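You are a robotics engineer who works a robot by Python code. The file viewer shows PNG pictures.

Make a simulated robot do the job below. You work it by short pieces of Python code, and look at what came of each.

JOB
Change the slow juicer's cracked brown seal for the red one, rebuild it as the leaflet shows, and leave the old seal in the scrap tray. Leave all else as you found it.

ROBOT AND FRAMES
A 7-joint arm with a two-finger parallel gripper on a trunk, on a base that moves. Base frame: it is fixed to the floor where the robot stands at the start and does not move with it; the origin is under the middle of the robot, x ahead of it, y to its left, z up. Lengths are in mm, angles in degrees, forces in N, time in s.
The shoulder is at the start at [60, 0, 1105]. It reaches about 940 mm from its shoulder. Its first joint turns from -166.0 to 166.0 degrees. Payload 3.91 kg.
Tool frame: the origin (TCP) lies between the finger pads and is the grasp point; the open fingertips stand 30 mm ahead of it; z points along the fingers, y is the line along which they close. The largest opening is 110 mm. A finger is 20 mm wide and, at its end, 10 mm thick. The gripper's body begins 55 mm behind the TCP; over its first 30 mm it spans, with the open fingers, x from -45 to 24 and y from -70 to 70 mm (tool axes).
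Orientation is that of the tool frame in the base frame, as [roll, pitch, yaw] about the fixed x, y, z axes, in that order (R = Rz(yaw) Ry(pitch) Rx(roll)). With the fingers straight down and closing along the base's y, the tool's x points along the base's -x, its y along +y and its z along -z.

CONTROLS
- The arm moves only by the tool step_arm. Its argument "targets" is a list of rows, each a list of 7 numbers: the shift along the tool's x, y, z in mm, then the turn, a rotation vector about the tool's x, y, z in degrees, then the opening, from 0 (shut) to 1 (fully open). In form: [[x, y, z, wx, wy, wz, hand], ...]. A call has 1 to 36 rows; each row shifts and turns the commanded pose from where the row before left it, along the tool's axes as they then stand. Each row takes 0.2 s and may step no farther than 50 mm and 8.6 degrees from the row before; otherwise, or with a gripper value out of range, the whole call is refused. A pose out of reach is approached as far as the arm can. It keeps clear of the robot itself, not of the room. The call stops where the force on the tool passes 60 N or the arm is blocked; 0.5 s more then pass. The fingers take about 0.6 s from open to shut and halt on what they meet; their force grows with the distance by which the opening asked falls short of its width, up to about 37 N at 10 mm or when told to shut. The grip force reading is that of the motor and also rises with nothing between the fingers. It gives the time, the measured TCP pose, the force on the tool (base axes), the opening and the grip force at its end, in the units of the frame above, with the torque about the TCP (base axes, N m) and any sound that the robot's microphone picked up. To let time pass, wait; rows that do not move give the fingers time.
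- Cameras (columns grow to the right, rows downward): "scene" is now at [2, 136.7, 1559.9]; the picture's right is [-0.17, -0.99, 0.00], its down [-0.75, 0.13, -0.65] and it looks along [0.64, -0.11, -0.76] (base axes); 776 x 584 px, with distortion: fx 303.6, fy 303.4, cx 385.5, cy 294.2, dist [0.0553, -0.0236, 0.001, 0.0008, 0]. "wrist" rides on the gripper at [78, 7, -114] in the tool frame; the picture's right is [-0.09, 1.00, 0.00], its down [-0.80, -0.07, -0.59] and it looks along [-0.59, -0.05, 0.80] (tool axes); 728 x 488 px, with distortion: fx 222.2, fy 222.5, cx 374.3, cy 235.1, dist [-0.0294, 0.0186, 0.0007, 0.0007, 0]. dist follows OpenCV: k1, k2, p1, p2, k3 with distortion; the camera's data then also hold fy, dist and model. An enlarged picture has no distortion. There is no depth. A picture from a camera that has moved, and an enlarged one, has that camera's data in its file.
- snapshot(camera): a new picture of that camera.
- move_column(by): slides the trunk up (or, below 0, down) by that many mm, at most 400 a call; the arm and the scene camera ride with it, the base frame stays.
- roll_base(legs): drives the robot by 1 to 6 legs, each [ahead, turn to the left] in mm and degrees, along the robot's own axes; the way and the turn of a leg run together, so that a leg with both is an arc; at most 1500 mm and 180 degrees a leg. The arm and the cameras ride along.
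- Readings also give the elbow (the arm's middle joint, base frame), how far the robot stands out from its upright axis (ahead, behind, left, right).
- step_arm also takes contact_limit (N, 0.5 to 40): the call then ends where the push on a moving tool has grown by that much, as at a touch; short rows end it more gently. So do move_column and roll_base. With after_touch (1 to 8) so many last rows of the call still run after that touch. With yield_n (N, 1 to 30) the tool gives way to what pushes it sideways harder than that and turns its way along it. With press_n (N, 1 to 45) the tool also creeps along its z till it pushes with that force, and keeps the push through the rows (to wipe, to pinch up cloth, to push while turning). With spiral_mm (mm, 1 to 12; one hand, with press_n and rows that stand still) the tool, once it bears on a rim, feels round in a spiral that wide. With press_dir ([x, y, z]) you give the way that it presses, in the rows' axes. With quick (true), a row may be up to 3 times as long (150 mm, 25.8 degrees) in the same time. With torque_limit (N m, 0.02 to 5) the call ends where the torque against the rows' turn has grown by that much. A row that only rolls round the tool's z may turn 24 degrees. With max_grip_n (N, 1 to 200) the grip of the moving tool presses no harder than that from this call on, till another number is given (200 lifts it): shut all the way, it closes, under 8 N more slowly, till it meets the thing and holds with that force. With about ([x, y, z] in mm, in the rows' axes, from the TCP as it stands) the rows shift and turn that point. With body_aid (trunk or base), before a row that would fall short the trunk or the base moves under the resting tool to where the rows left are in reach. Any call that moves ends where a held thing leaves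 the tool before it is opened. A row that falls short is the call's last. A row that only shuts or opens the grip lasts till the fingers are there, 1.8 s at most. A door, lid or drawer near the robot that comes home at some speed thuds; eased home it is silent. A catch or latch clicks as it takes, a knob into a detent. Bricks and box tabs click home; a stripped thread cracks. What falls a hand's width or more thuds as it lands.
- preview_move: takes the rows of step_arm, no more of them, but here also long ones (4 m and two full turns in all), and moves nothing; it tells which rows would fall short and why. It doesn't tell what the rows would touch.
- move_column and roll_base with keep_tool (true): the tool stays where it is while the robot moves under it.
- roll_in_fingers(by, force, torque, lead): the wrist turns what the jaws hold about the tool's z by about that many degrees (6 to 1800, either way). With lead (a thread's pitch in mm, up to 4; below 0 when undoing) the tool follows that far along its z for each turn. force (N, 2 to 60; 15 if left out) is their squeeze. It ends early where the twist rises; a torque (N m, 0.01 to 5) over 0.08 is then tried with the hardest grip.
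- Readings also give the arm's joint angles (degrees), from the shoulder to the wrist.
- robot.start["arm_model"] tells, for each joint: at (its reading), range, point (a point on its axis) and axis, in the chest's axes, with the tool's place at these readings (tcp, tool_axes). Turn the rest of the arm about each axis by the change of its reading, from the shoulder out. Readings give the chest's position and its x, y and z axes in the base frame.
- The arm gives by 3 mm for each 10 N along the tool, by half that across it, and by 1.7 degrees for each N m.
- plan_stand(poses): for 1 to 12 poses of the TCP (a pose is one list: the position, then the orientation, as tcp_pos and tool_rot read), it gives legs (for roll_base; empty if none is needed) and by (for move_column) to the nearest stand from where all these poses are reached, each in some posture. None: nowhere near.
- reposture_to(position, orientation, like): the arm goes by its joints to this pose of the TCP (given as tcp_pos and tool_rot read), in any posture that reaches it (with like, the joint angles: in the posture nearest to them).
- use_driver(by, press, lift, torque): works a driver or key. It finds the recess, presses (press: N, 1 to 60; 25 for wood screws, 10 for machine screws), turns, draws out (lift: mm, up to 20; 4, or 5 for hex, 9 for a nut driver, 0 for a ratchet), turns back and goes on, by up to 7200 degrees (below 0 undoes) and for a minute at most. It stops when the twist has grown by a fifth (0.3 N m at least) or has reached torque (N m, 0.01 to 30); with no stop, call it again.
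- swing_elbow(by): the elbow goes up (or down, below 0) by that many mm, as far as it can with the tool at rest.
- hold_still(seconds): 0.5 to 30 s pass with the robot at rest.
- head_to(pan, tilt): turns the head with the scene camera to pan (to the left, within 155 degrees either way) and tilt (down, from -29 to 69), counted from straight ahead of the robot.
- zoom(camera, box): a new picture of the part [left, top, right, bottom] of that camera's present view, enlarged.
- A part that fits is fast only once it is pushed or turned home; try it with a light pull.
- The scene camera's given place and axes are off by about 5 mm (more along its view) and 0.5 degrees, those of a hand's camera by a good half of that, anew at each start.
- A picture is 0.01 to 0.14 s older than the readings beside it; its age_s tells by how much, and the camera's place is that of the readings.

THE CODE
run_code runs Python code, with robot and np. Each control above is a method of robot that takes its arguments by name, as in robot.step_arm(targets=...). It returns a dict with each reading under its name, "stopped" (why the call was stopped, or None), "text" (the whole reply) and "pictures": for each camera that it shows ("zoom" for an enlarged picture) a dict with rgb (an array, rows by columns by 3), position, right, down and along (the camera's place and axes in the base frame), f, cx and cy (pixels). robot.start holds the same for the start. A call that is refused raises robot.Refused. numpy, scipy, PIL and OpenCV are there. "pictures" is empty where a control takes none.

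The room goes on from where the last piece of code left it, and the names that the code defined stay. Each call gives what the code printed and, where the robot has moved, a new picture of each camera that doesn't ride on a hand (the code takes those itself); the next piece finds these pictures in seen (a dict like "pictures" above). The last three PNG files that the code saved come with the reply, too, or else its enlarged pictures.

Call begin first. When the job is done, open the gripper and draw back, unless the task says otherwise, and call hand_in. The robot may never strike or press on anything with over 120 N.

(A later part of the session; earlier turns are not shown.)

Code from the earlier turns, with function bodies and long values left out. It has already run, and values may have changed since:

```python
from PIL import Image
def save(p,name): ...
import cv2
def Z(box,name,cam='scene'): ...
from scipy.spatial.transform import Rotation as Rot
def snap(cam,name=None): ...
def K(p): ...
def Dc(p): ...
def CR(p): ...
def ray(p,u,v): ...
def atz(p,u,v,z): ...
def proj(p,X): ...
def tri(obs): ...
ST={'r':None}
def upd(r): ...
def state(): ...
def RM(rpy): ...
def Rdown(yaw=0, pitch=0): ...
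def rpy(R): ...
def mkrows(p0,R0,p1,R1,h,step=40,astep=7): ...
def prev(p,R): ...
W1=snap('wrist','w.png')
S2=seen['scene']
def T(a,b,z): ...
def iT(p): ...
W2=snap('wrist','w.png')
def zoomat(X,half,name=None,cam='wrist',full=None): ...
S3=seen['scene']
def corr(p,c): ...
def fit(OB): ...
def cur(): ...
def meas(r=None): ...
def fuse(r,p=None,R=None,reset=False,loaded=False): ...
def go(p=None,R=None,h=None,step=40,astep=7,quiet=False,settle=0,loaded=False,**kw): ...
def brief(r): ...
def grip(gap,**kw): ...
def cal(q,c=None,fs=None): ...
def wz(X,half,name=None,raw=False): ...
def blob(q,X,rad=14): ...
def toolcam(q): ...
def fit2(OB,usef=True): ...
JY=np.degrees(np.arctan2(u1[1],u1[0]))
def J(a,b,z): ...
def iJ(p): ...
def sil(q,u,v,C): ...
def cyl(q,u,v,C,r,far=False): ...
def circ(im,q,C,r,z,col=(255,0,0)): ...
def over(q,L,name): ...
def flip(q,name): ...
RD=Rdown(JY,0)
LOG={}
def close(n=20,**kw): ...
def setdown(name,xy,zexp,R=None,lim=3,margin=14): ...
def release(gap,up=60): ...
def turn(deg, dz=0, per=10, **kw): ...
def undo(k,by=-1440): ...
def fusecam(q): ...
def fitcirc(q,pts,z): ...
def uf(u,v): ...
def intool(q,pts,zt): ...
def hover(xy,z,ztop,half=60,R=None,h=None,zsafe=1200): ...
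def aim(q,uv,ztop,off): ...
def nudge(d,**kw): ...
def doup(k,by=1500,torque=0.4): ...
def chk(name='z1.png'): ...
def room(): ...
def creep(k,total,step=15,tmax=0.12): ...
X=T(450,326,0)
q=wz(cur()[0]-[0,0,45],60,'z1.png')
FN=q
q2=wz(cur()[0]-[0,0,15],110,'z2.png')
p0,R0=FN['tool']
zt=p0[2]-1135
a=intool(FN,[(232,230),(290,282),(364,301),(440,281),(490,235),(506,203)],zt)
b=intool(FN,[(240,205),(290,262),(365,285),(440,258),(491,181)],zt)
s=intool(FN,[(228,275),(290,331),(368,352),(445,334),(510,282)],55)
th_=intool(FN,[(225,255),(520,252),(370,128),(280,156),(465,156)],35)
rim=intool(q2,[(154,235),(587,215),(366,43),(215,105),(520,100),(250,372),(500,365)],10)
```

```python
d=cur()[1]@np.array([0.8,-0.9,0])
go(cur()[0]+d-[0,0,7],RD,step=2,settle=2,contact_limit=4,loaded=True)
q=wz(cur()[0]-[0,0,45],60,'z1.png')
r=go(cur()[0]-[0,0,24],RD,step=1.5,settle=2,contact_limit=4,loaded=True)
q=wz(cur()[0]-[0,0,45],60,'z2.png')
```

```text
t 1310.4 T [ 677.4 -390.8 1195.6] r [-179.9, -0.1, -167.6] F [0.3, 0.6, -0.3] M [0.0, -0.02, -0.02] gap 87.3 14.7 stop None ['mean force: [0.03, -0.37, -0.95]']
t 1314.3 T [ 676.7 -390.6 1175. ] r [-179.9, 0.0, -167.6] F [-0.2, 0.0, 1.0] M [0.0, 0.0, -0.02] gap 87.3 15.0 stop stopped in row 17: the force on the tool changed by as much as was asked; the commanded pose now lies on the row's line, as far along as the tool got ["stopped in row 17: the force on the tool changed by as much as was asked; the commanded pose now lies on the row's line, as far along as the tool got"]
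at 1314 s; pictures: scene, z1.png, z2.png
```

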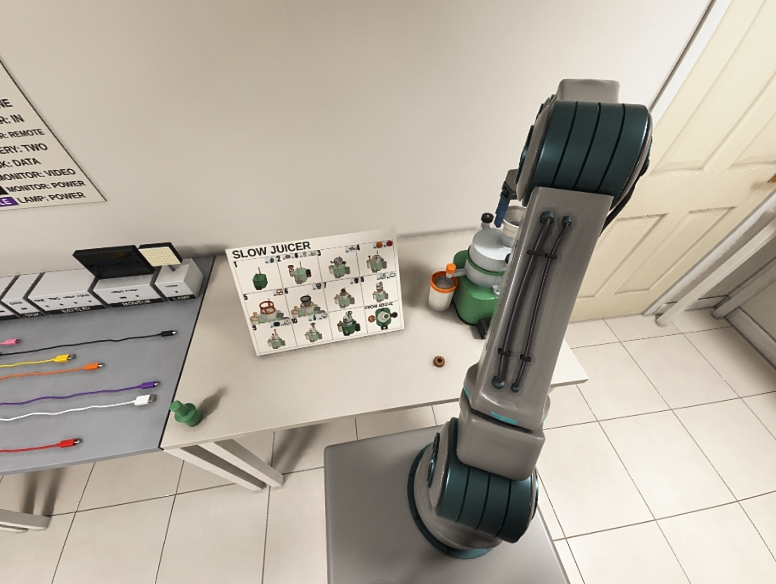

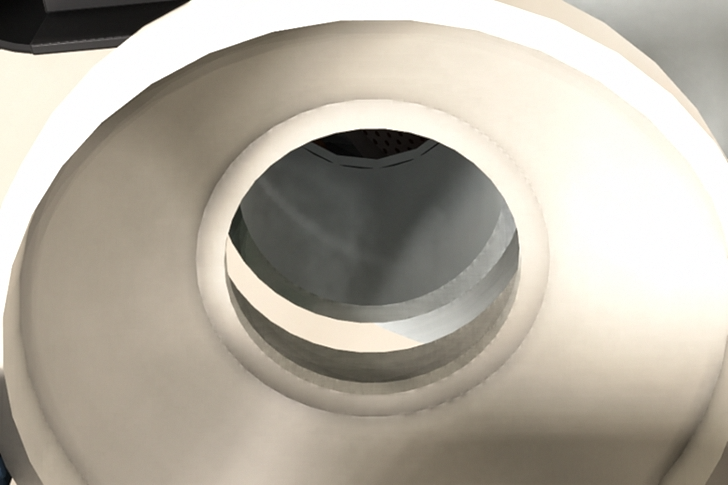

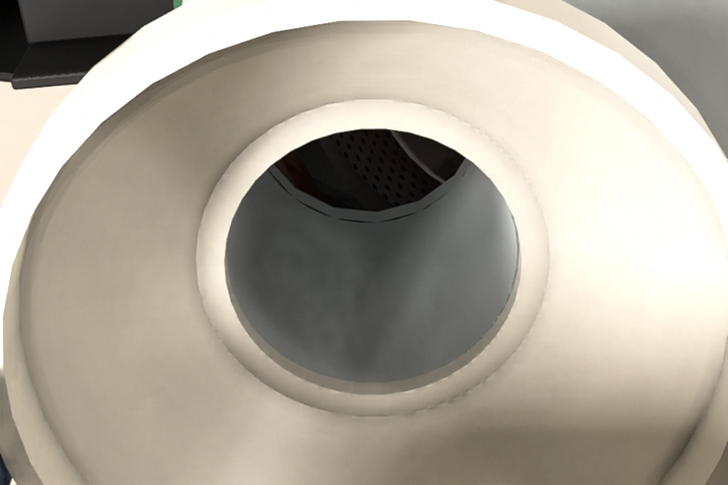

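```python
release(110,40)
go(settle=2,quiet=True)
FQ=wz(J(0,-32.5,1160),110)
over(FQ,[(J(0.7,-32.3,0),44.3,1166),(J(0.7,-32.3,0),19,1140)],'z1.png')
go(cur()[0]+[0,0,45],quiet=True)
go(T(520,100,1260),RD,h=42/110,quiet=True)
X=T(435,440,0)
q=hover(X,981,941,half=80,zsafe=1150)
over(q,[(X,11,941.5)],'z2.png')
```

```text
t 1315.2 T [ 676.8 -390.7 1174.9] r [-179.9, -0.1, -167.6] F [-0.2, 0.4, 0.2] M [0.04, 0.0, -0.04] gap 110.1 0.0 stop None ['mean force: [0.28, -0.26, 0.18]']
t 1316.1 T [ 675.5 -389.9 1213.6] r [-179.9, -0.1, -167.6] F [0.5, 0.2, -0.2] M [-0.01, 0.03, -0.01] gap 110.1 0.0 stop None 
t 1326.7 T [433.7 439.1 982.9] r [-180.0, 0.1, -167.5] F [0.1, -0.4, 0.0] M [0.0, -0.03, -0.01] gap 41.8 0.1 stop None ['mean force: [-0.28, 0.15, -0.08]']
at 1327 s; pictures: scene, z1.png, z2.png
```

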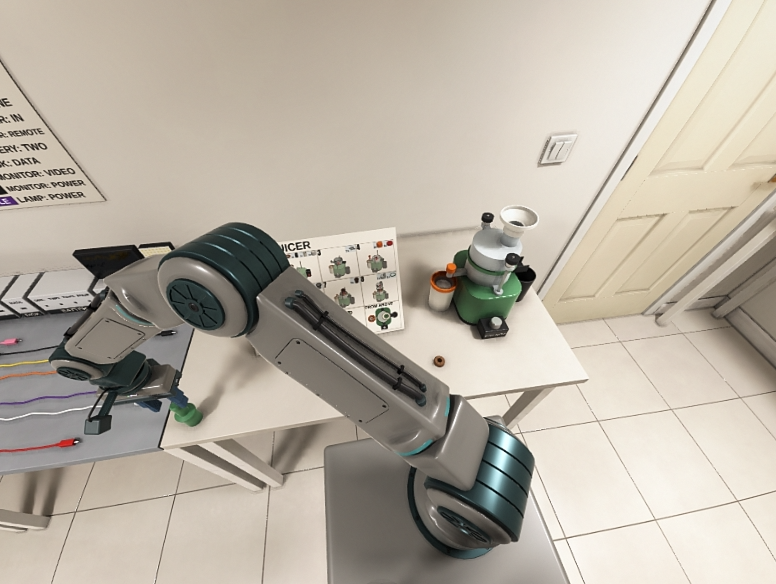

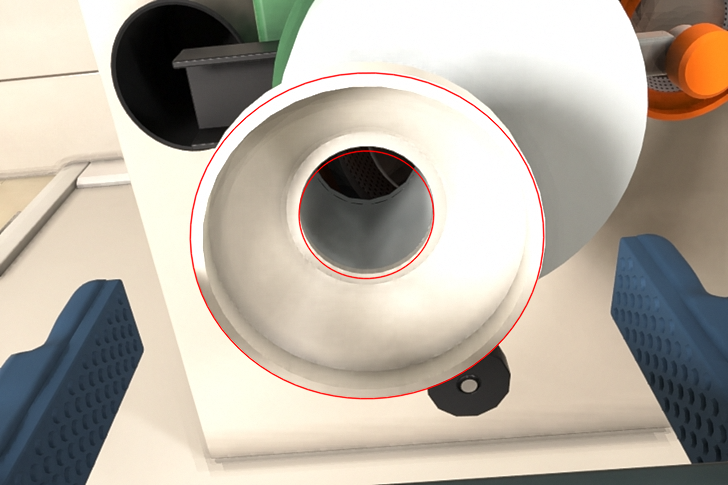

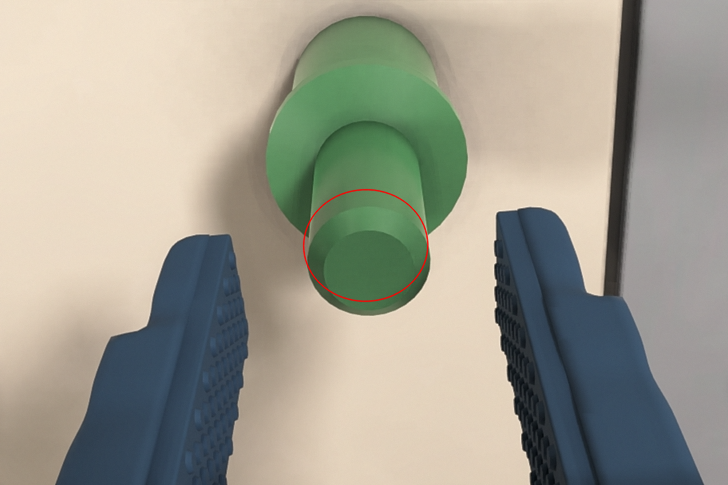

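```python
C=atz(q,370,271,944.5); print(iT(C))
go([C[0],C[1],946.5],RD,step=6,settle=1,contact_limit=5)
close(20)
go(cur()[0]+[0,0,30],step=8,quiet=True)
go(T(470,400,1150),RD,step=30,quiet=True)
go(T(520,100,1306),RD,step=30,quiet=True)
go(J(0.7,-32.5,1306),RD,step=30,quiet=True)
go(J(0.7,-32.5,1300),RD,step=2,settle=2)
PQ=wz(cur()[0]-[0,0,100],70,'z1.png')
```

```text
[438.21 440.51 944.5 ]
t 1328.6 T [437.2 440.1 947.5] r [-180.0, 0.1, -167.5] F [-0.5, -0.5, -0.3] M [-0.01, -0.01, -0.01] gap 41.8 0.0 stop None 
t 1330.2 T [437.2 440.  947.6] r [-179.9, 0.1, -167.5] F [-0.7, 0.1, 0.2] M [0.0, 0.03, -0.02] gap 21.0 17.4 stop None ['mean force: [0.05, -0.1, 0.45]']
t 1341.6 T [ 677.5 -390.3 1300.8] r [179.9, 0.1, -167.5] F [1.1, -0.3, -0.5] M [0.02, -0.05, -0.02] gap 21.0 17.2 stop None ['mean force: [-0.09, 0.06, -0.45]']
at 1342 s; pictures: scene, z1.png
```

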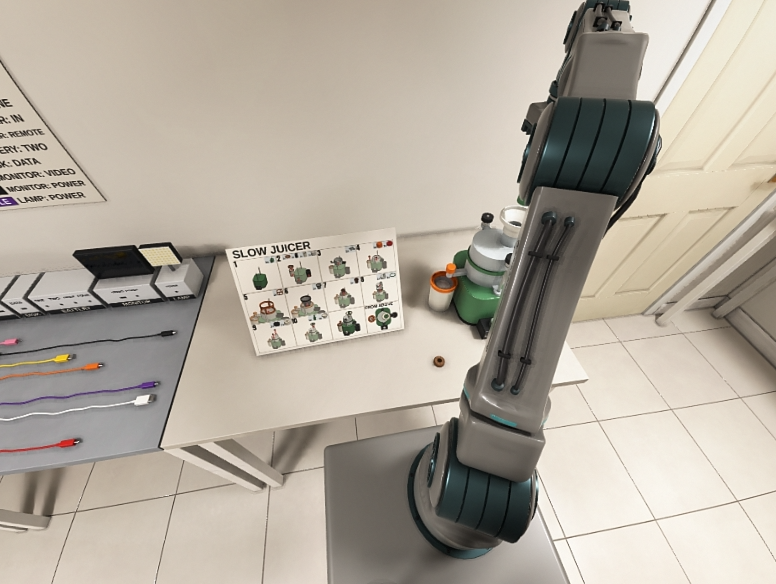

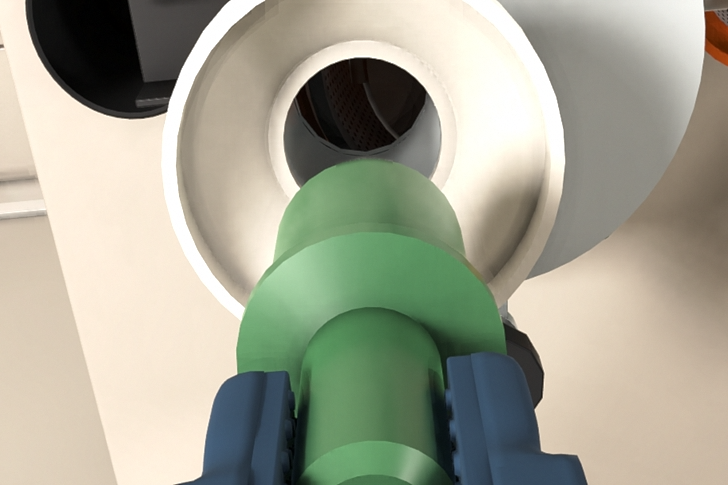

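```python
p0,R0=PQ['tool']
a=intool(PQ,[(284,137),(441,137),(362,58),(305,83),(419,83),(299,186),(428,181)],p0[2]-1138)
b=intool(PQ,[(281,221),(310,178),(367,159),(425,176),(455,212)],96.5)
print(a,b)
d=R0@np.r_[a[0]-b[0],0]; print(d)
go(cur()[0]+0.8*d-[0,0,50],RD,step=8,settle=2,contact_limit=4)
r=go(cur()[0]-[0,0,64],RD,step=2.5,settle=2,contact_limit=4,loaded=True)
q=wz(cur()[0]-[0,0,30],90,'z1.png')
```

```text
(array([ 2.84, -0.24]), np.float64(18.865361333692512)) (array([-0.15,  0.63]), np.float64(18.27783836792109))
[-2.74 -1.49 -0.  ]
t 1344.1 T [ 676.3 -390.8 1249.7] r [-179.7, -0.2, -167.5] F [0.0, -0.7, -1.0] M [-0.02, 0.05, 0.01] gap 21.0 17.5 stop None ['mean force: [-0.64, 0.03, -0.34]']
t 1350.0 T [ 675.  -389.7 1190.1] r [-179.7, -0.1, -167.5] F [0.8, -0.1, -0.1] M [0.02, 0.0, -0.02] gap 21.0 17.4 stop stopped in row 27: the force on the tool changed by as much as was asked; the commanded pose now lies on the row's line, as far along as the tool got ["stopped in row 27: the force on the tool changed by as much as was asked; the commanded pose now lies on the row's line, as far along as the tool got"]
at 1350 s; pictures: scene, z1.png
```

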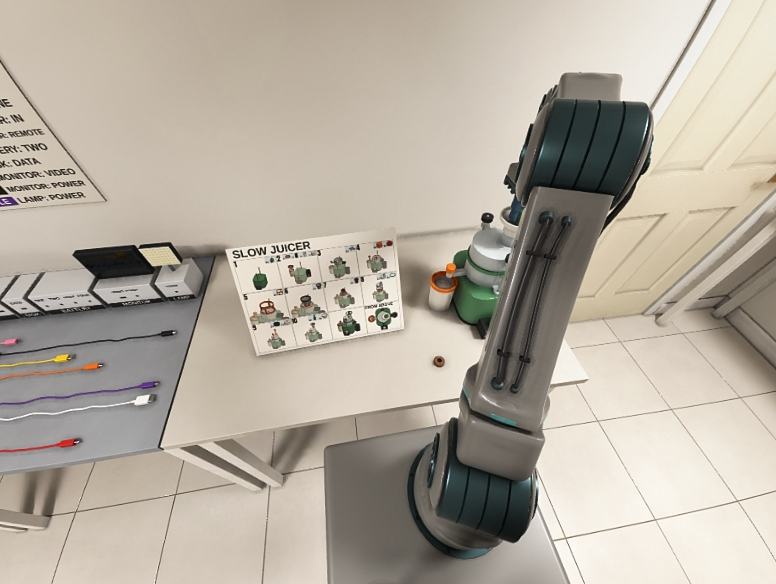

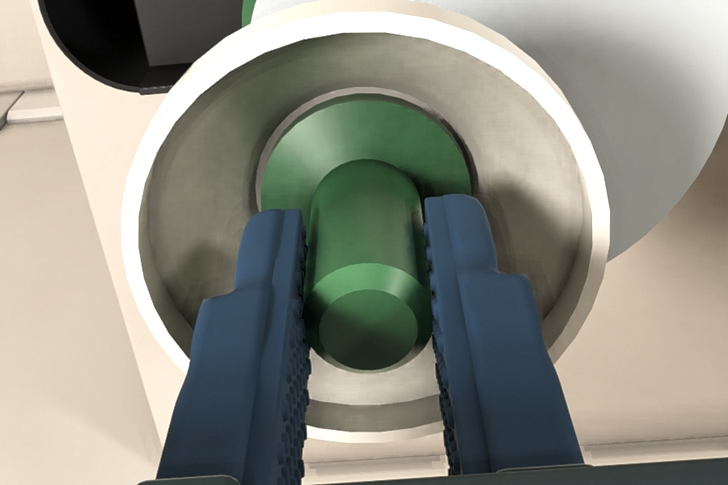

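```python
release(42,40)
go(settle=2,quiet=True)
q=wz(J(0,-32.5,1185),90); over(q,[(J(0.7,-32.3,0),11,1186),(J(0.7,-32.3,0),44.3,1166)],'z1.png')
go(cur()[0]+[0,0,70],quiet=True)
go(T(790,-130,1260),Rdown(JY+50,0),h=1,settle=2); room()
TW=cal(fusecam(snap('wrist','w.png')))
TZ=wz(T(914,90,860),60,'z2.png')
```

```text
t 1350.9 T [ 675.1 -389.8 1189.9] r [-179.7, -0.2, -167.5] F [-0.3, 0.2, 0.1] M [0.02, 0.01, 0.0] gap 42.2 0.1 stop None ['mean force: [-0.04, -0.19, 0.16]']
t 1351.7 T [ 675.8 -389.7 1231.1] r [-179.7, -0.1, -167.5] F [-0.2, 0.1, 0.4] M [0.0, 0.01, 0.01] gap 42.2 0.0 stop None 
t 1355.6 T [ 790.6 -129.  1260.2] r [179.7, 0.1, -117.4] F [0.0, 0.6, -0.4] M [-0.02, -0.02, -0.02] gap 110.1 0.0 stop None ['mean force: [-0.07, 0.22, 0.49]']
joints [5.9, 38.5, 6.1, 53.3, -3.6, 88.5, -50.2] elbow [ 438.76 -123.66 1437.1 ]
at 1356 s; pictures: scene, z1.png, w.png, z2.png
```

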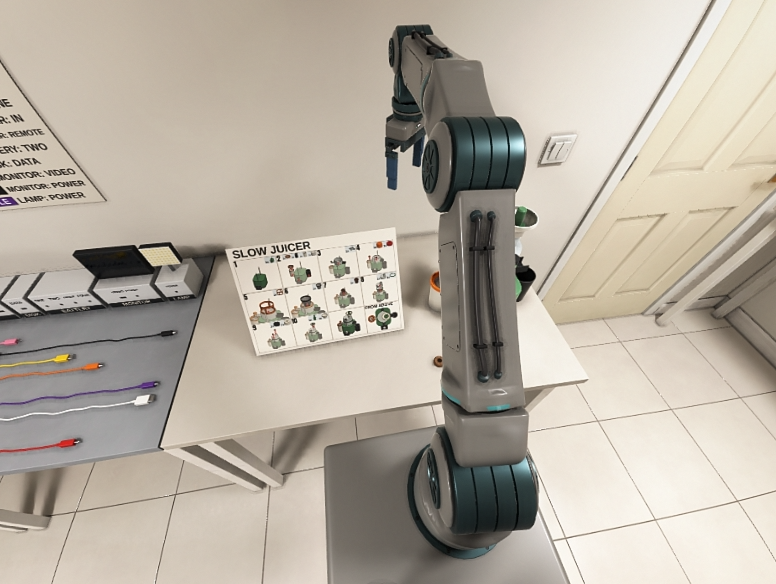

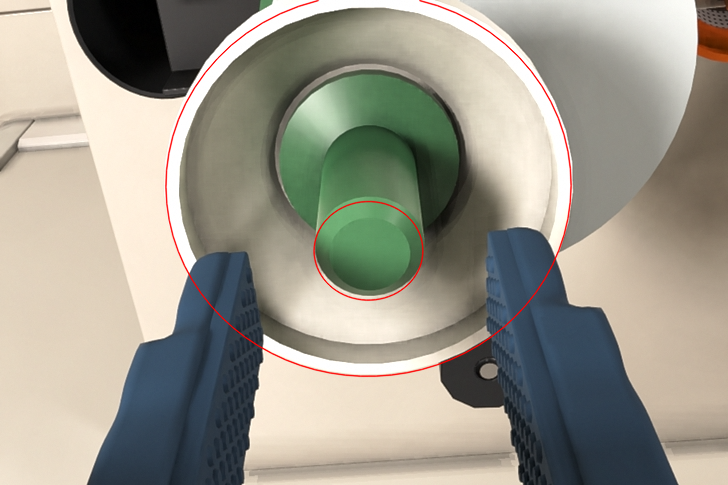

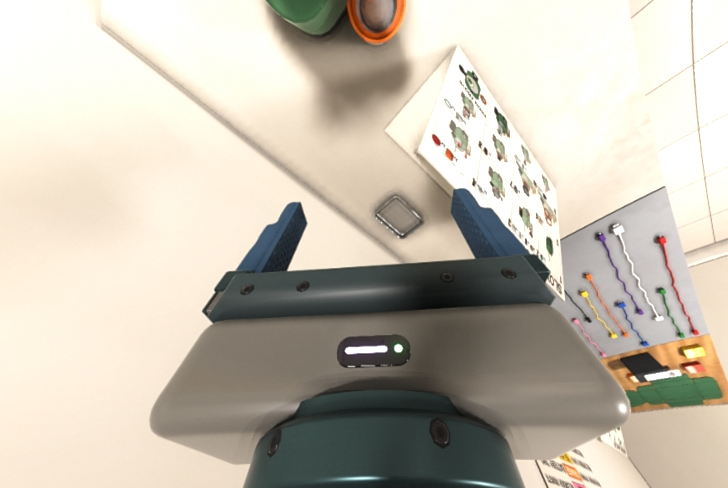

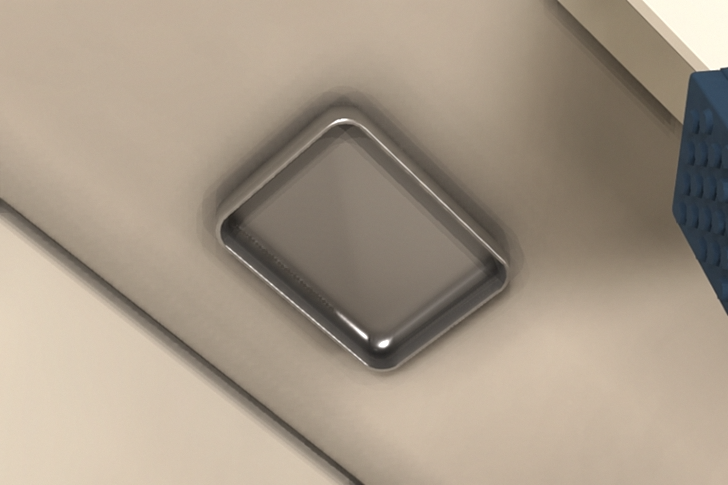

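```python
cW2=cal(W2); cW1=cal(W1)
print('TR',[iT(x) if i==0 else x for i,x in enumerate(tri([(cW2,254,109),(TW,417,151),(cW1,342,178)]))])
print('TL',[iT(x) if i==0 else x for i,x in enumerate(tri([(cW2,655,37),(TW,565,299),(cW1,606,145)]))])
print('BR',iT(atz(TW,457,45,851)),'plate',iT(atz(TW,385,131,851)),'wall',iT(atz(TW,100,24,850)),iT(atz(TZ,0,203,850)),iT(atz(TZ,358,483,850)))
X,res=tri([(cW2,400,162),(TZ,364,244)]); print('tray ctr',iT(X),res)
for uv in [(344,119),(508,276),(384,370),(220,234)]: print(iT(atz(TZ,*uv,868)))
AM=robot.start['arm_model']
def fk(qd):
    pts=[np.array(p,float) for p in AM['point']]; ax=[np.array(a,float) for a in AM['axis']]; tcp=np.array(AM['tcp'],float); Rt=np.array(AM['tool_axes'],float).T
    for i in range(7):
        Rr=Rot.from_rotvec(ax[i]*np.radians(qd[i]-AM['at'][i])).as_matrix(); o=pts[i].copy()
        for j in range(i+1,7): pts[j]=o+Rr@(pts[j]-o); ax[j]=Rr@ax[j]
        tcp=o+Rr@(tcp-o); Rt=Rr@Rt
    return pts,ax,tcp,Rt
r=ST['r']; Cp=np.array(r['chest position']); Ca=np.array(r['chest axes']).T
pts,ax,tcp,Rt=fk(r['joint angles']); print(Cp+Ca@tcp,r['tcp_pos'],Cp+Ca@pts[3],r['elbow'],iT(Cp))
print([np.linalg.norm(pts[i+1]-pts[i]) for i in range(6)],np.linalg.norm(pts[3]-pts[1]),np.linalg.norm(pts[5]-pts[3]))
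print('chest corner',iT(tri([(S2,325,446)])[0]) if False else [iT(atz(seen['scene'],325,446,z)) for z in (950,980,1000)])
```

```text
TR [array([ 748.33, -101.04, 1115.51]), [1.23, 1.15, 0.57]]
TL [array([ 728.38,  319.52, 1116.84]), [1.7, 3.91, 3.19]]
BR [ 594.31 -108.34  851.  ] plate [787.73 -98.48 851.  ] wall [1014.41 -564.89  850.  ] [1019.61  -45.2   850.  ] [1021.8   203.19  850.  ]
tray ctr [915.81  92.16 849.99] [1.75, 1.75]
[875.2   29.88 868.  ]
[876.55 143.95 868.  ]
[953.08 143.74 868.  ]
[953.2  31.8 868. ]
[ 800.61   54.76 1260.  ] [799.2, 54.9, 1260.2] [ 457.94  -18.52 1437.36] [455.4, -20.2, 1437.1] [ 116.61 -100.17 1163.4 ]
[np.float64(159.99999999999997), np.float64(113.95411357208656), np.float64(268.6205688326939), np.float64(118.30409967537048), np.float64(237.98615505949078), np.float64(69.99999999999993)] 381.7844520925923 352.09981215985886
chest corner [array([302.99, 128.75, 950.  ]), array([294.63, 124.61, 980.  ]), array([ 289.07,  121.85, 1000.  ])]
at 1356 s; pictures: none, as the robot has not moved
```

```python
# obstacle point clouds in table coordinates
LBR,LBL,LTR,LTL=map(np.array,([600,-108,851.],[588,318,851.],[748,-101,1120.],[728,322,1120.]))
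aa,bb=np.meshgrid(np.linspace(0,1,45),np.linspace(0,1,32))
LEAF=((1-aa)[...,None]*((1-bb)[...,None]*LBR+bb[...,None]*LTR)+aa[...,None]*((1-bb)[...,None]*LBL+bb[...,None]*LTL)).reshape(-1,3)
STRUT=np.array([[e,y,z] for y in np.linspace(-15,235,12) for z in np.linspace(851,1080,12) for e in [775-(z-851)*0.2]])
def cylpts(c,r,z0,z1): return np.array([[c[0]+rr*np.cos(a),c[1]+rr*np.sin(a),z] for a in np.linspace(0,6.28,24) for z in np.linspace(z0,z1,6) for rr in (r,r/2)])
JU=np.vstack([cylpts((676,-358),68,980,1090),cylpts((675,-390),45,1090,1190),cylpts((594,-357),17,980,1115),cylpts((758,-359),17,980,1115),cylpts((677,-247),14,990,1015),cylpts((677,-240),38,850,965),cylpts((676,-358),120,850,978)])
from scipy.spatial import cKDTree
KL=cKDTree(np.vstack([LEAF,STRUT])); KJ=cKDTree(JU)
def seg(a,b,n=14): return a+np.linspace(0,1,n)[:,None]*(b-a)
def clear(S,E,Wr,tcp,Rt):
    out={}
    parts={'upper':(seg(S,E),60),'elbow':(E[None],85),'fore':(seg(E,Wr),55),'wrist':(Wr[None],70),'flange':(seg(Wr,tcp-Rt[:,2]*130,5),52),
           'body':(np.array([tcp+Rt@np.array([-10,y,-z]) for y in np.linspace(-70,70,6) for z in (85,110)]),42),'cam':((tcp+Rt@np.array([85,7,-120]))[None],35)}
    for k,(P_,r_) in parts.items():
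        out[k]=(round(KL.query(P_)[0].min()-r_),round(KJ.query(P_)[0].min()-r_),round(1015-P_[:,0].max()-r_))
    return out
def elbow(S,Wr,sw=0):
    d=np.linalg.norm(Wr-S)
    if d>728: return None
    n=(Wr-S)/d; al=(381.8**2-352.1**2+d*d)/(2*d); h=np.sqrt(381.8**2-al**2)
    up=np.array([0,0,1.])-n*n[2]; up/=np.linalg.norm(up); rt=np.cross(n,up)
    return S+n*al+h*(np.cos(np.radians(sw))*up+np.sin(np.radians(sw))*rt)
def RTab(yaw,lean):  # in table axes; fingers lean toward heading 'yaw', camera on the upper side
    return Rdown(yaw+180,-lean)
res=[]
for be1,be2 in [(116.6,-100),(170,-100),(170,-160),(170,-210),(140,-280)]:
  for yaw in (60,75,90,105):
    for lean in (25,35,45,55):
      for sw in (0,30,60):
        Rt=RTab(yaw,lean); seal=np.array([912,70,858.]); tcp=seal-Rt[:,2]*22
        S=np.array([be1+60,be2,1163.]); Wr=tcp-Rt[:,2]*205; E=elbow(S,Wr,sw)
        if E is None: continue
        c_=clear(S,E,Wr,tcp,Rt); res.append((min(min(v) for v in c_.values()),be1,be2,yaw,lean,sw,round(np.linalg.norm(Wr-S)),c_))
res.sort(key=lambda x:-x[0])
for x in res[:14]: print(x[:7],{k:min(v) for k,v in x[7].items()})
print([x[:7] for x in res if x[4]<=35][:6]); print([x[:7] for x in res if x[5]==0][:8])
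```

```text
(12, 170, -100, 75, 55, 60, 658) {'upper': 38, 'elbow': 13, 'fore': 17, 'wrist': 79, 'flange': 74, 'body': 12, 'cam': 79}
(11, 140, -280, 75, 55, 30, 707) {'upper': 51, 'elbow': 26, 'fore': 11, 'wrist': 79, 'flange': 74, 'body': 12, 'cam': 79}
(9, 170, -210, 75, 55, 30, 665) {'upper': 70, 'elbow': 45, 'fore': 9, 'wrist': 79, 'flange': 74, 'body': 12, 'cam': 79}
(7, 170, -160, 75, 45, 60, 661) {'upper': 36, 'elbow': 11, 'fore': 7, 'wrist': 75, 'flange': 79, 'body': 15, 'cam': 72}
(4, 140, -280, 75, 45, 60, 713) {'upper': 29, 'elbow': 4, 'fore': 4, 'wrist': 75, 'flange': 79, 'body': 15, 'cam': 72}
(1, 170, -160, 75, 55, 30, 659) {'upper': 88, 'elbow': 63, 'fore': 1, 'wrist': 79, 'flange': 74, 'body': 12, 'cam': 79}
(-1, 170, -210, 75, 45, 60, 668) {'upper': 24, 'elbow': -1, 'fore': 13, 'wrist': 75, 'flange': 79, 'body': 15, 'cam': 72}
(-2, 170, -100, 75, 45, 60, 657) {'upper': 54, 'elbow': 29, 'fore': -2, 'wrist': 75, 'flange': 79, 'body': 15, 'cam': 72}
(-4, 170, -210, 60, 45, 60, 635) {'upper': 21, 'elbow': -4, 'fore': -4, 'wrist': 34, 'flange': 49, 'body': 3, 'cam': 82}
(-8, 170, -100, 60, 55, 60, 614) {'upper': 30, 'elbow': 5, 'fore': -1, 'wrist': 33, 'flange': 42, 'body': -8, 'cam': 96}
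(-8, 170, -160, 75, 55, 60, 659) {'upper': 17, 'elbow': -8, 'fore': 6, 'wrist': 79, 'flange': 74, 'body': 12, 'cam': 79}
(-9, 170, -100, 90, 45, 60, 697) {'upper': 65, 'elbow': 40, 'fore': -9, 'wrist': 33, 'flange': 51, 'body': -9, 'cam': 61}
(-9, 170, -100, 90, 55, 60, 704) {'upper': 56, 'elbow': 31, 'fore': 8, 'wrist': 33, 'flange': 51, 'body': -9, 'cam': 61}
(-9, 170, -160, 90, 45, 60, 701) {'upper': 44, 'elbow': 19, 'fore': 4, 'wrist': 33, 'flange': 51, 'body': -9, 'cam': 61}
[(-10, 170, -210, 75, 35, 60, 677), (-13, 170, -210, 90, 35, 60, 708), (-17, 170, -160, 75, 35, 60, 667), (-19, 170, -160, 90, 35, 60, 699), (-20, 170, -100, 75, 25, 0, 669), (-23, 170, -100, 90, 25, 0, 693)]
[(-12, 140, -280, 75, 55, 0, 707), (-14, 170, -210, 90, 55, 0, 710), (-20, 170, -100, 75, 25, 0, 669), (-23, 170, -100, 90, 25, 0, 693), (-24, 170, -100, 60, 25, 0, 648), (-25, 170, -160, 75, 25, 0, 679), (-26, 170, -210, 75, 55, 0, 665), (-27, 170, -160, 90, 55, 0, 705)]
at 1356 s; pictures: none, as the robot has not moved
```

```python
def clear(S,E,Wr,tcp,Rt):
    out={}
    parts={'upper':(seg(S,E),55),'elbow':(E[None],75),'fore':(seg(E,Wr,24),48),'wrist':(Wr[None],62),'flange':(seg(Wr,tcp-Rt[:,2]*130,5),50),
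           'body':(np.array([tcp+Rt@np.array([-10,y,-z]) for y in np.linspace(-65,65,6) for z in (85,110)]),40),'cam':((tcp+Rt@np.array([85,7,-120]))[None],35)}
    for k,(P_,r_) in parts.items():
        out[k]=(round(KL.query(P_)[0].min()-r_),round(KJ.query(P_)[0].min()-r_),round(1015-P_[:,0].max()-r_))
    return out
rng=np.random.default_rng(0); res=[]
for it in range(14000):
    be1,be2=[(172,rng.uniform(-215,200)),(135,rng.uniform(-330,-215))][int(rng.random()<0.25)]
    yaw=rng.uniform(40,130); lean=rng.uniform(0,55); sw=rng.choice([0,0,20,40]); sz=rng.choice([1163,1163,1100])
    Rt=RTab(yaw,lean); seal=np.array([rng.uniform(905,922),rng.uniform(58,100),862.]); tcp=seal-Rt[:,2]*24
    S=np.array([be1+60,be2,sz]); Wr=tcp-Rt[:,2]*205; E=elbow(S,Wr,sw)
    if E is None or np.linalg.norm(Wr-S)>720: continue
    c_=clear(S,E,Wr,tcp,Rt); res.append((min(min(v) for v in c_.values()),be1,round(be2),round(yaw),round(lean),int(sw),int(sz),round(np.linalg.norm(Wr-S)),seal[:2].round().tolist(),c_))
res.sort(key=lambda x:-x[0])
for sel in (lambda x:True,lambda x:x[5]==0,lambda x:x[4]<=20,lambda x:x[4]<=40):
    for x in [x for x in res if sel(x)][:5]: print(x[:9],{k:min(v) for k,v in x[9].items()})
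    print()
```

```text
(17, 135, -261, 77, 47, 40, 1100, 697, [906.0, 59.0]) {'upper': 44, 'elbow': 24, 'fore': 17, 'wrist': 83, 'flange': 82, 'body': 23, 'cam': 77}
(17, 135, -253, 81, 55, 20, 1100, 704, [909.0, 61.0]) {'upper': 63, 'elbow': 43, 'fore': 19, 'wrist': 75, 'flange': 77, 'body': 17, 'cam': 75}
(17, 135, -283, 77, 50, 40, 1163, 719, [914.0, 62.0]) {'upper': 49, 'elbow': 29, 'fore': 18, 'wrist': 77, 'flange': 77, 'body': 17, 'cam': 71}
(16, 172, -120, 80, 55, 40, 1100, 656, [911.0, 70.0]) {'upper': 65, 'elbow': 45, 'fore': 18, 'wrist': 74, 'flange': 75, 'body': 16, 'cam': 73}
(16, 172, -186, 78, 54, 40, 1100, 652, [908.0, 86.0]) {'upper': 52, 'elbow': 32, 'fore': 16, 'wrist': 83, 'flange': 77, 'body': 21, 'cam': 79}

(9, 172, 70, 75, 3, 0, 1163, 675, [905.0, 60.0]) {'upper': 150, 'elbow': 130, 'fore': 9, 'wrist': 51, 'flange': 62, 'body': 11, 'cam': 48}
(9, 172, 79, 42, 8, 0, 1163, 665, [916.0, 95.0]) {'upper': 159, 'elbow': 139, 'fore': 9, 'wrist': 60, 'flange': 65, 'body': 34, 'cam': 12}
(9, 172, 85, 42, 3, 0, 1163, 668, [906.0, 67.0]) {'upper': 156, 'elbow': 136, 'fore': 9, 'wrist': 57, 'flange': 66, 'body': 38, 'cam': 13}
(9, 172, 58, 52, 3, 0, 1163, 680, [916.0, 75.0]) {'upper': 144, 'elbow': 124, 'fore': 9, 'wrist': 45, 'flange': 54, 'body': 18, 'cam': 11}
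(9, 172, 50, 49, 3, 0, 1163, 670, [905.0, 87.0]) {'upper': 155, 'elbow': 135, 'fore': 9, 'wrist': 55, 'flange': 65, 'body': 31, 'cam': 19}

(9, 172, 70, 75, 3, 0, 1163, 675, [905.0, 60.0]) {'upper': 150, 'elbow': 130, 'fore': 9, 'wrist': 51, 'flange': 62, 'body': 11, 'cam': 48}
(9, 172, 79, 42, 8, 0, 1163, 665, [916.0, 95.0]) {'upper': 159, 'elbow': 139, 'fore': 9, 'wrist': 60, 'flange': 65, 'body': 34, 'cam': 12}
(9, 172, 85, 42, 3, 0, 1163, 668, [906.0, 67.0]) {'upper': 156, 'elbow': 136, 'fore': 9, 'wrist': 57, 'flange': 66, 'body': 38, 'cam': 13}
(9, 172, 58, 52, 3, 0, 1163, 680, [916.0, 75.0]) {'upper': 144, 'elbow': 124, 'fore': 9, 'wrist': 45, 'flange': 54, 'body': 18, 'cam': 11}
(9, 172, 50, 49, 3, 0, 1163, 670, [905.0, 87.0]) {'upper': 155, 'elbow': 135, 'fore': 9, 'wrist': 55, 'flange': 65, 'body': 31, 'cam': 19}

(9, 172, 70, 75, 3, 0, 1163, 675, [905.0, 60.0]) {'upper': 150, 'elbow': 130, 'fore': 9, 'wrist': 51, 'flange': 62, 'body': 11, 'cam': 48}
(9, 172, 79, 42, 8, 0, 1163, 665, [916.0, 95.0]) {'upper': 159, 'elbow': 139, 'fore': 9, 'wrist': 60, 'flange': 65, 'body': 34, 'cam': 12}
(9, 172, 85, 42, 3, 0, 1163, 668, [906.0, 67.0]) {'upper': 156, 'elbow': 136, 'fore': 9, 'wrist': 57, 'flange': 66, 'body': 38, 'cam': 13}
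(9, 172, 58, 52, 3, 0, 1163, 680, [916.0, 75.0]) {'upper': 144, 'elbow': 124, 'fore': 9, 'wrist': 45, 'flange': 54, 'body': 18, 'cam': 11}
(9, 172, 50, 49, 3, 0, 1163, 670, [905.0, 87.0]) {'upper': 155, 'elbow': 135, 'fore': 9, 'wrist': 55, 'flange': 65, 'body': 31, 'cam': 19}
at 1356 s; pictures: none, as the robot has not moved
```

```python
pts,ax,tcp,Rt=fk([-23.2,50.3,-104.0,90.6,49.1,100.2,-76.2]); Cp=np.array([135.3,-72.2,1160.])
Wd=lambda x: Cp+Ca@x
E,Wr=Wd(pts[3]),Wd(pts[5]); n=(Wr-E)/np.linalg.norm(Wr-E); a6=Ca@ax[5]; m=np.cross(n,a6); m/=np.linalg.norm(m)
im=cv2.resize(np.asarray(S3['rgb']).astype(np.uint8),None,fx=2.5,fy=2.5,interpolation=cv2.INTER_CUBIC)
for off,col in [(0,(255,255,0)),(37,(255,0,0)),(-37,(255,0,0)),(50,(0,255,0)),(-50,(0,255,0))]:
    uv=(proj(S3,seg(E+m*off,Wr+m*off))+0.5)*2.5
    cv2.polylines(im,[uv.astype(np.int32)],False,col,1,cv2.LINE_AA)
for s_ in (100,150,200,250,300):
    u,v=(proj(S3,E+n*s_)[0]+0.5)*2.5; cv2.circle(im,(int(u),int(v)),3,(0,255,255),-1)
Image.fromarray(im[0:620,820:1720]).save('z1.png')
v_=np.array(S3['position'])-(E+Wr)/2; v_/=np.linalg.norm(v_); print(v_@a6,v_@m,v_@n)
```

```text
-0.6897535801201972 0.4829864588185191 -0.5938527590935125
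at 1356 s; pictures: z1.png
```

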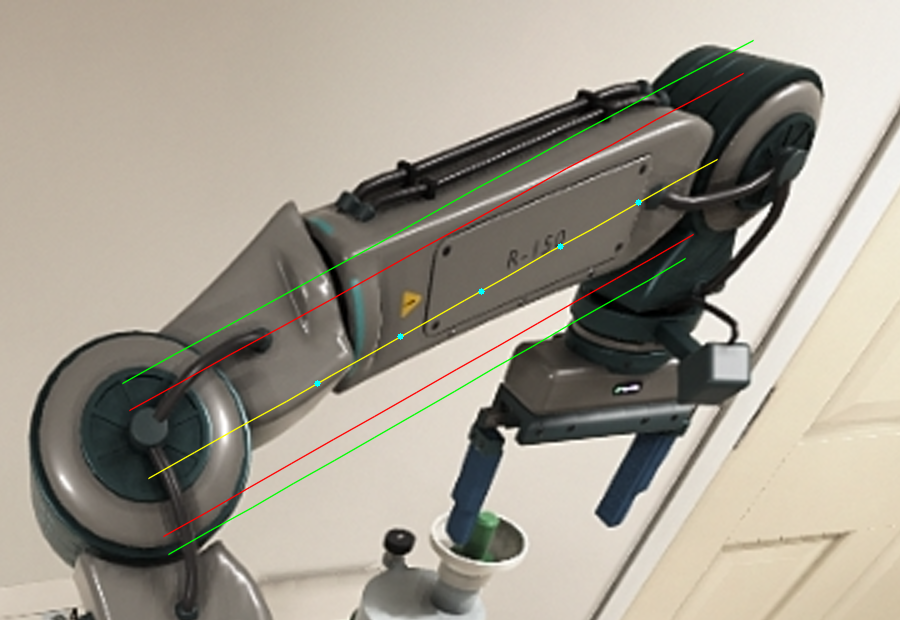

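```python
go(T(560,-150,1260),RD,h=48/110,quiet=True)
X=T(480,-180.7,0)
q=hover(X,905,861.5,zsafe=1150); room()
over(q,[(X,6.5,861.5),(X,15,855)],'z1.png')
```

```text
t 1362.9 T [ 480.3 -181.3  903.6] r [179.6, -0.1, -167.5] F [0.1, 0.2, 0.1] M [-0.02, -0.03, -0.01] gap 47.2 0.1 stop None ['mean force: [0.16, 0.05, -0.17]']
joints [14.8, 34.6, -0.4, 140.2, 4.9, 5.3, -19.0] elbow [ 414.58 -161.02 1454.3 ]
at 1363 s; pictures: scene, z1.png
```

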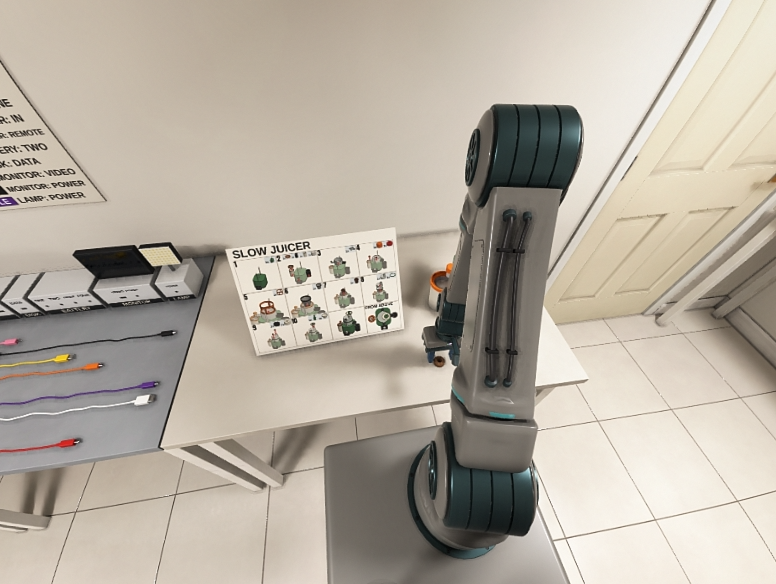

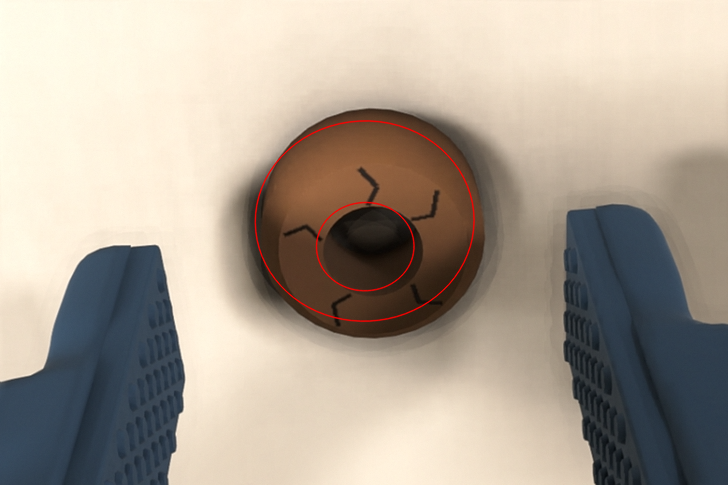

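```python
C=atz(q,373,250,861.5)
go([C[0],C[1],882.5],RD,step=4,settle=1,contact_limit=4)
close(15)
go(cur()[0]+[0,0,25],step=6,settle=1)
q=wz(cur()[0]-[0,0,22],60,'z1.png')
go(T(510,-170,1100),RD,quiet=True)
go(T(520,-110,1280),RD)
if ST['r']['finger_gap']>20:
    r=upd(robot.roll_base(legs=[[-116,0],[0,90],[180,0],[0,-90],[120,0]])); brief(r); fuse(r,reset=True)
    print(r['robot x, y, heading'],iT(np.array(r['chest position'])),r['stands out'])
```

```text
t 1364.7 T [ 482.4 -179.3  880.2] r [-180.0, 0.3, -167.7] F [0.2, 0.0, -0.6] M [0.01, 0.0, -0.01] gap 47.2 0.1 stop None 
t 1366.5 T [ 482.9 -179.4  881.7] r [-180.0, 0.3, -167.6] F [0.4, 0.5, -0.2] M [0.02, 0.02, -0.02] gap 29.1 14.4 stop None ['mean force: [0.01, 0.23, -0.17]']
t 1367.8 T [ 480.2 -180.5  907.6] r [-180.0, 0.3, -167.6] F [0.6, 0.3, 0.1] M [0.02, 0.0, 0.02] gap 29.1 14.0 stop None 
t 1370.9 T [ 519.6 -113.  1281.1] r [180.0, -0.2, -167.6] F [0.0, -1.0, -0.4] M [0.0, -0.01, 0.0] gap 29.1 14.3 stop None 
t 1382.3 T [ 529.3   67.5 1281. ] r [180.0, -0.2, -167.6] F [0.2, 0.6, 0.0] M [-0.01, 0.02, -0.02] gap 29.1 14.0 stop None 
[101.6, 104.4, 13.3] [ 124.45   78.66 1163.  ] [451.0, 259.0, 258.0, 258.0]
at 1382 s; pictures: scene, z1.png
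```

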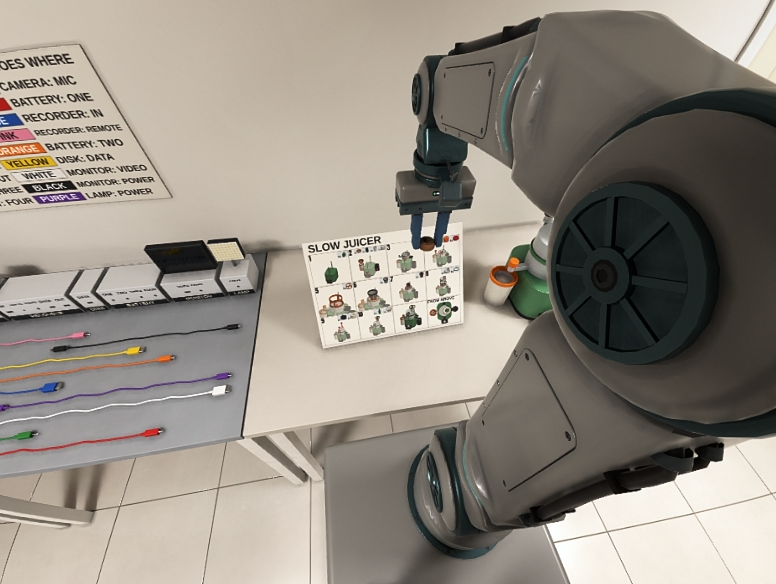

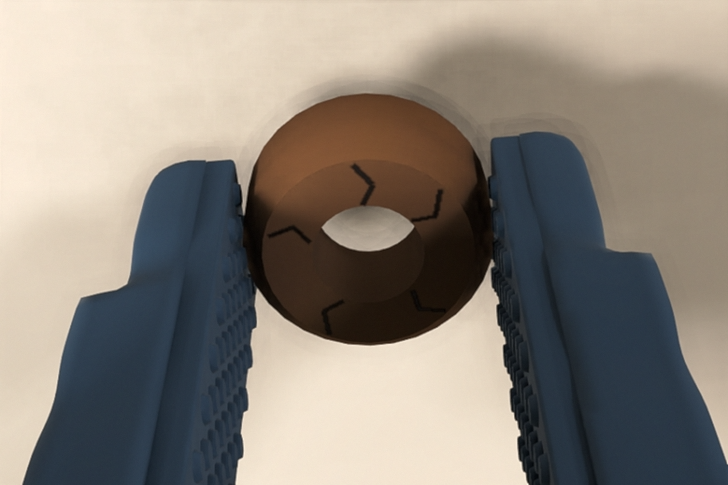

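```python
S4=seen['scene']
go(T(470,80,1250),Rdown(JY,-15),settle=2); room()
w=cal(fusecam(snap('wrist','w.png'))); WC=w
print('leaf corners predicted',proj(S4,[T(748,-101,1116),T(728,320,1117)]))
```

```text
t 1383.3 T [ 470.2   78.8 1249.6] r [-180.0, -14.9, -167.7] F [-0.8, -0.5, 0.8] M [-0.02, 0.02, 0.01] gap 29.1 14.5 stop None ['mean force: [-0.7, -0.05, -0.11]']
joints [1.4, -5.7, 1.1, 117.6, 0.3, 83.0, 0.5] elbow [ 182.17   81.25 1546.8 ]
leaf corners predicted [[464.6  225.83]
 [304.26 247.66]]
at 1383 s; pictures: scene, w.png
```

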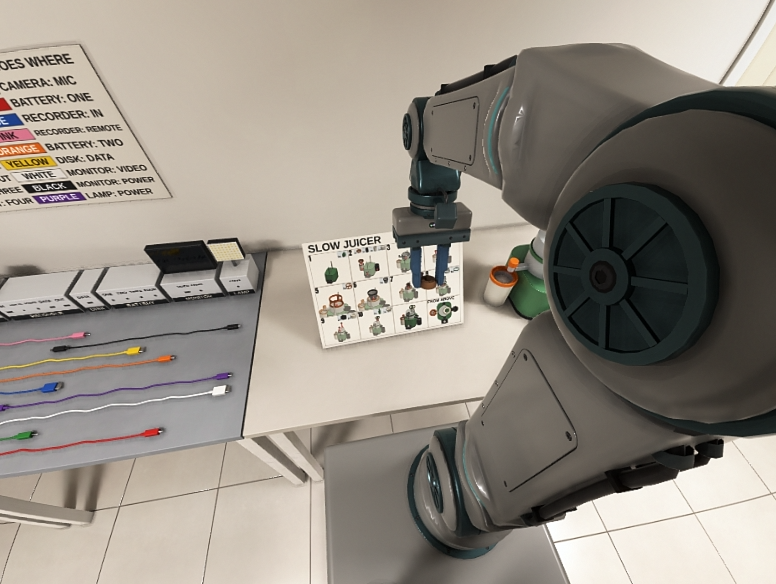

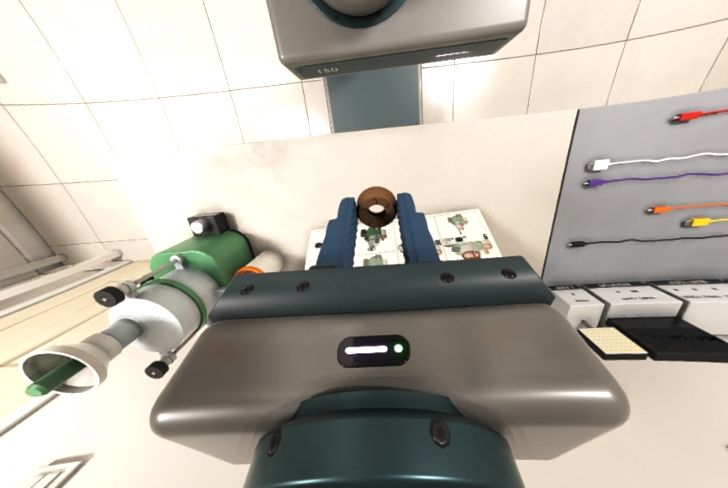

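```python
print('table edge',iT(atz(WC,375,127,849.5)),'chest',[iT(atz(WC,400,66,z)) for z in (880,920,960)], 'leaf BL',iT(atz(WC,479,208,851)))
r=upd(robot.roll_base(legs=[[45,0]])); brief(r); fuse(r,reset=True); print(iT(np.array(r['chest position'])),r['trunk travel left (down, up)'])
prev(T(915,88,1190),RD)
```

```text
table edge [374.71  80.51 849.5 ] chest [array([277.47, 138.97, 880.  ]), array([289.  , 134.75, 920.  ]), array([300.52, 130.53, 960.  ])] leaf BL [581.3  317.94 851.  ]
t 1384.7 T [ 515.3   78.7 1251.6] r [-180.0, -14.8, -167.7] F [-0.6, 0.1, -0.3] M [0.0, 0.0, -0.01] gap 29.1 14.1 stop None 
[ 167.32   79.7  1162.1 ] [-608.0, 2.0]
every row is in reach
at 1385 s; pictures: scene
```

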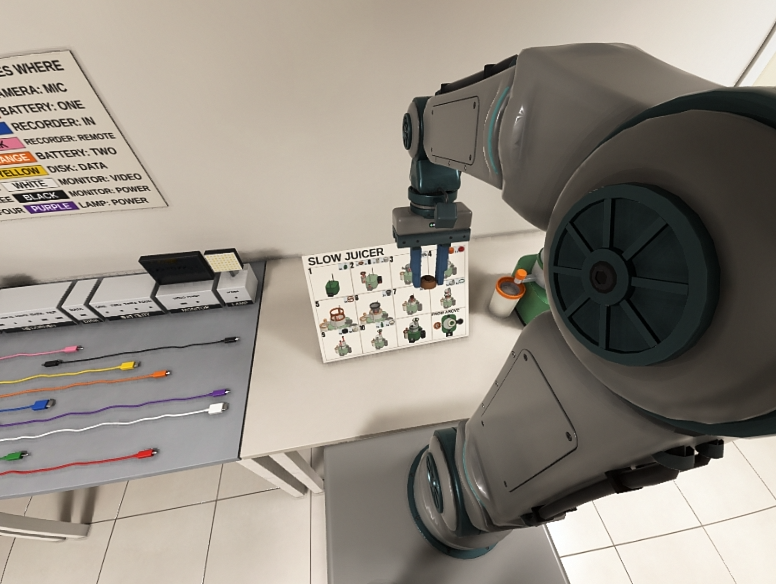

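```python
go(T(600,85,1230),RD,step=30,quiet=True)
go(T(780,85,1210),RD,step=25,settle=2); room()
Wa=cal(fusecam(snap('wrist')))
go(T(890,85,1190),RD,step=20,settle=2); room()
Wb=cal(fusecam(snap('wrist','w.png')))
save(Wa,'w0.png')
Tb=wz(T(912,88,860),70,'z1.png')
```

```text
t 1388.1 T [ 778.7   86.  1210.4] r [-179.9, -0.2, -167.5] F [-0.3, -0.6, -0.8] M [-0.03, 0.0, -0.02] gap 29.1 14.2 stop None ['mean force: [0.46, 0.15, -0.09]']
joints [0.4, 27.0, 1.6, 80.4, -0.9, 72.8, 2.2] elbow [ 434.23   78.62 1485.5 ]
t 1390.0 T [ 889.9   87.  1189.6] r [179.7, 0.3, -167.5] F [0.4, 0.1, 0.0] M [0.07, 0.03, 0.0] gap 29.1 14.4 stop None ['mean force: [0.18, -0.11, 0.02]']
joints [0.2, 48.1, 1.5, 47.0, -0.9, 84.7, 1.7] elbow [ 536.17   79.26 1386.1 ]
at 1390 s; pictures: scene, w.png, w0.png, z1.png
```

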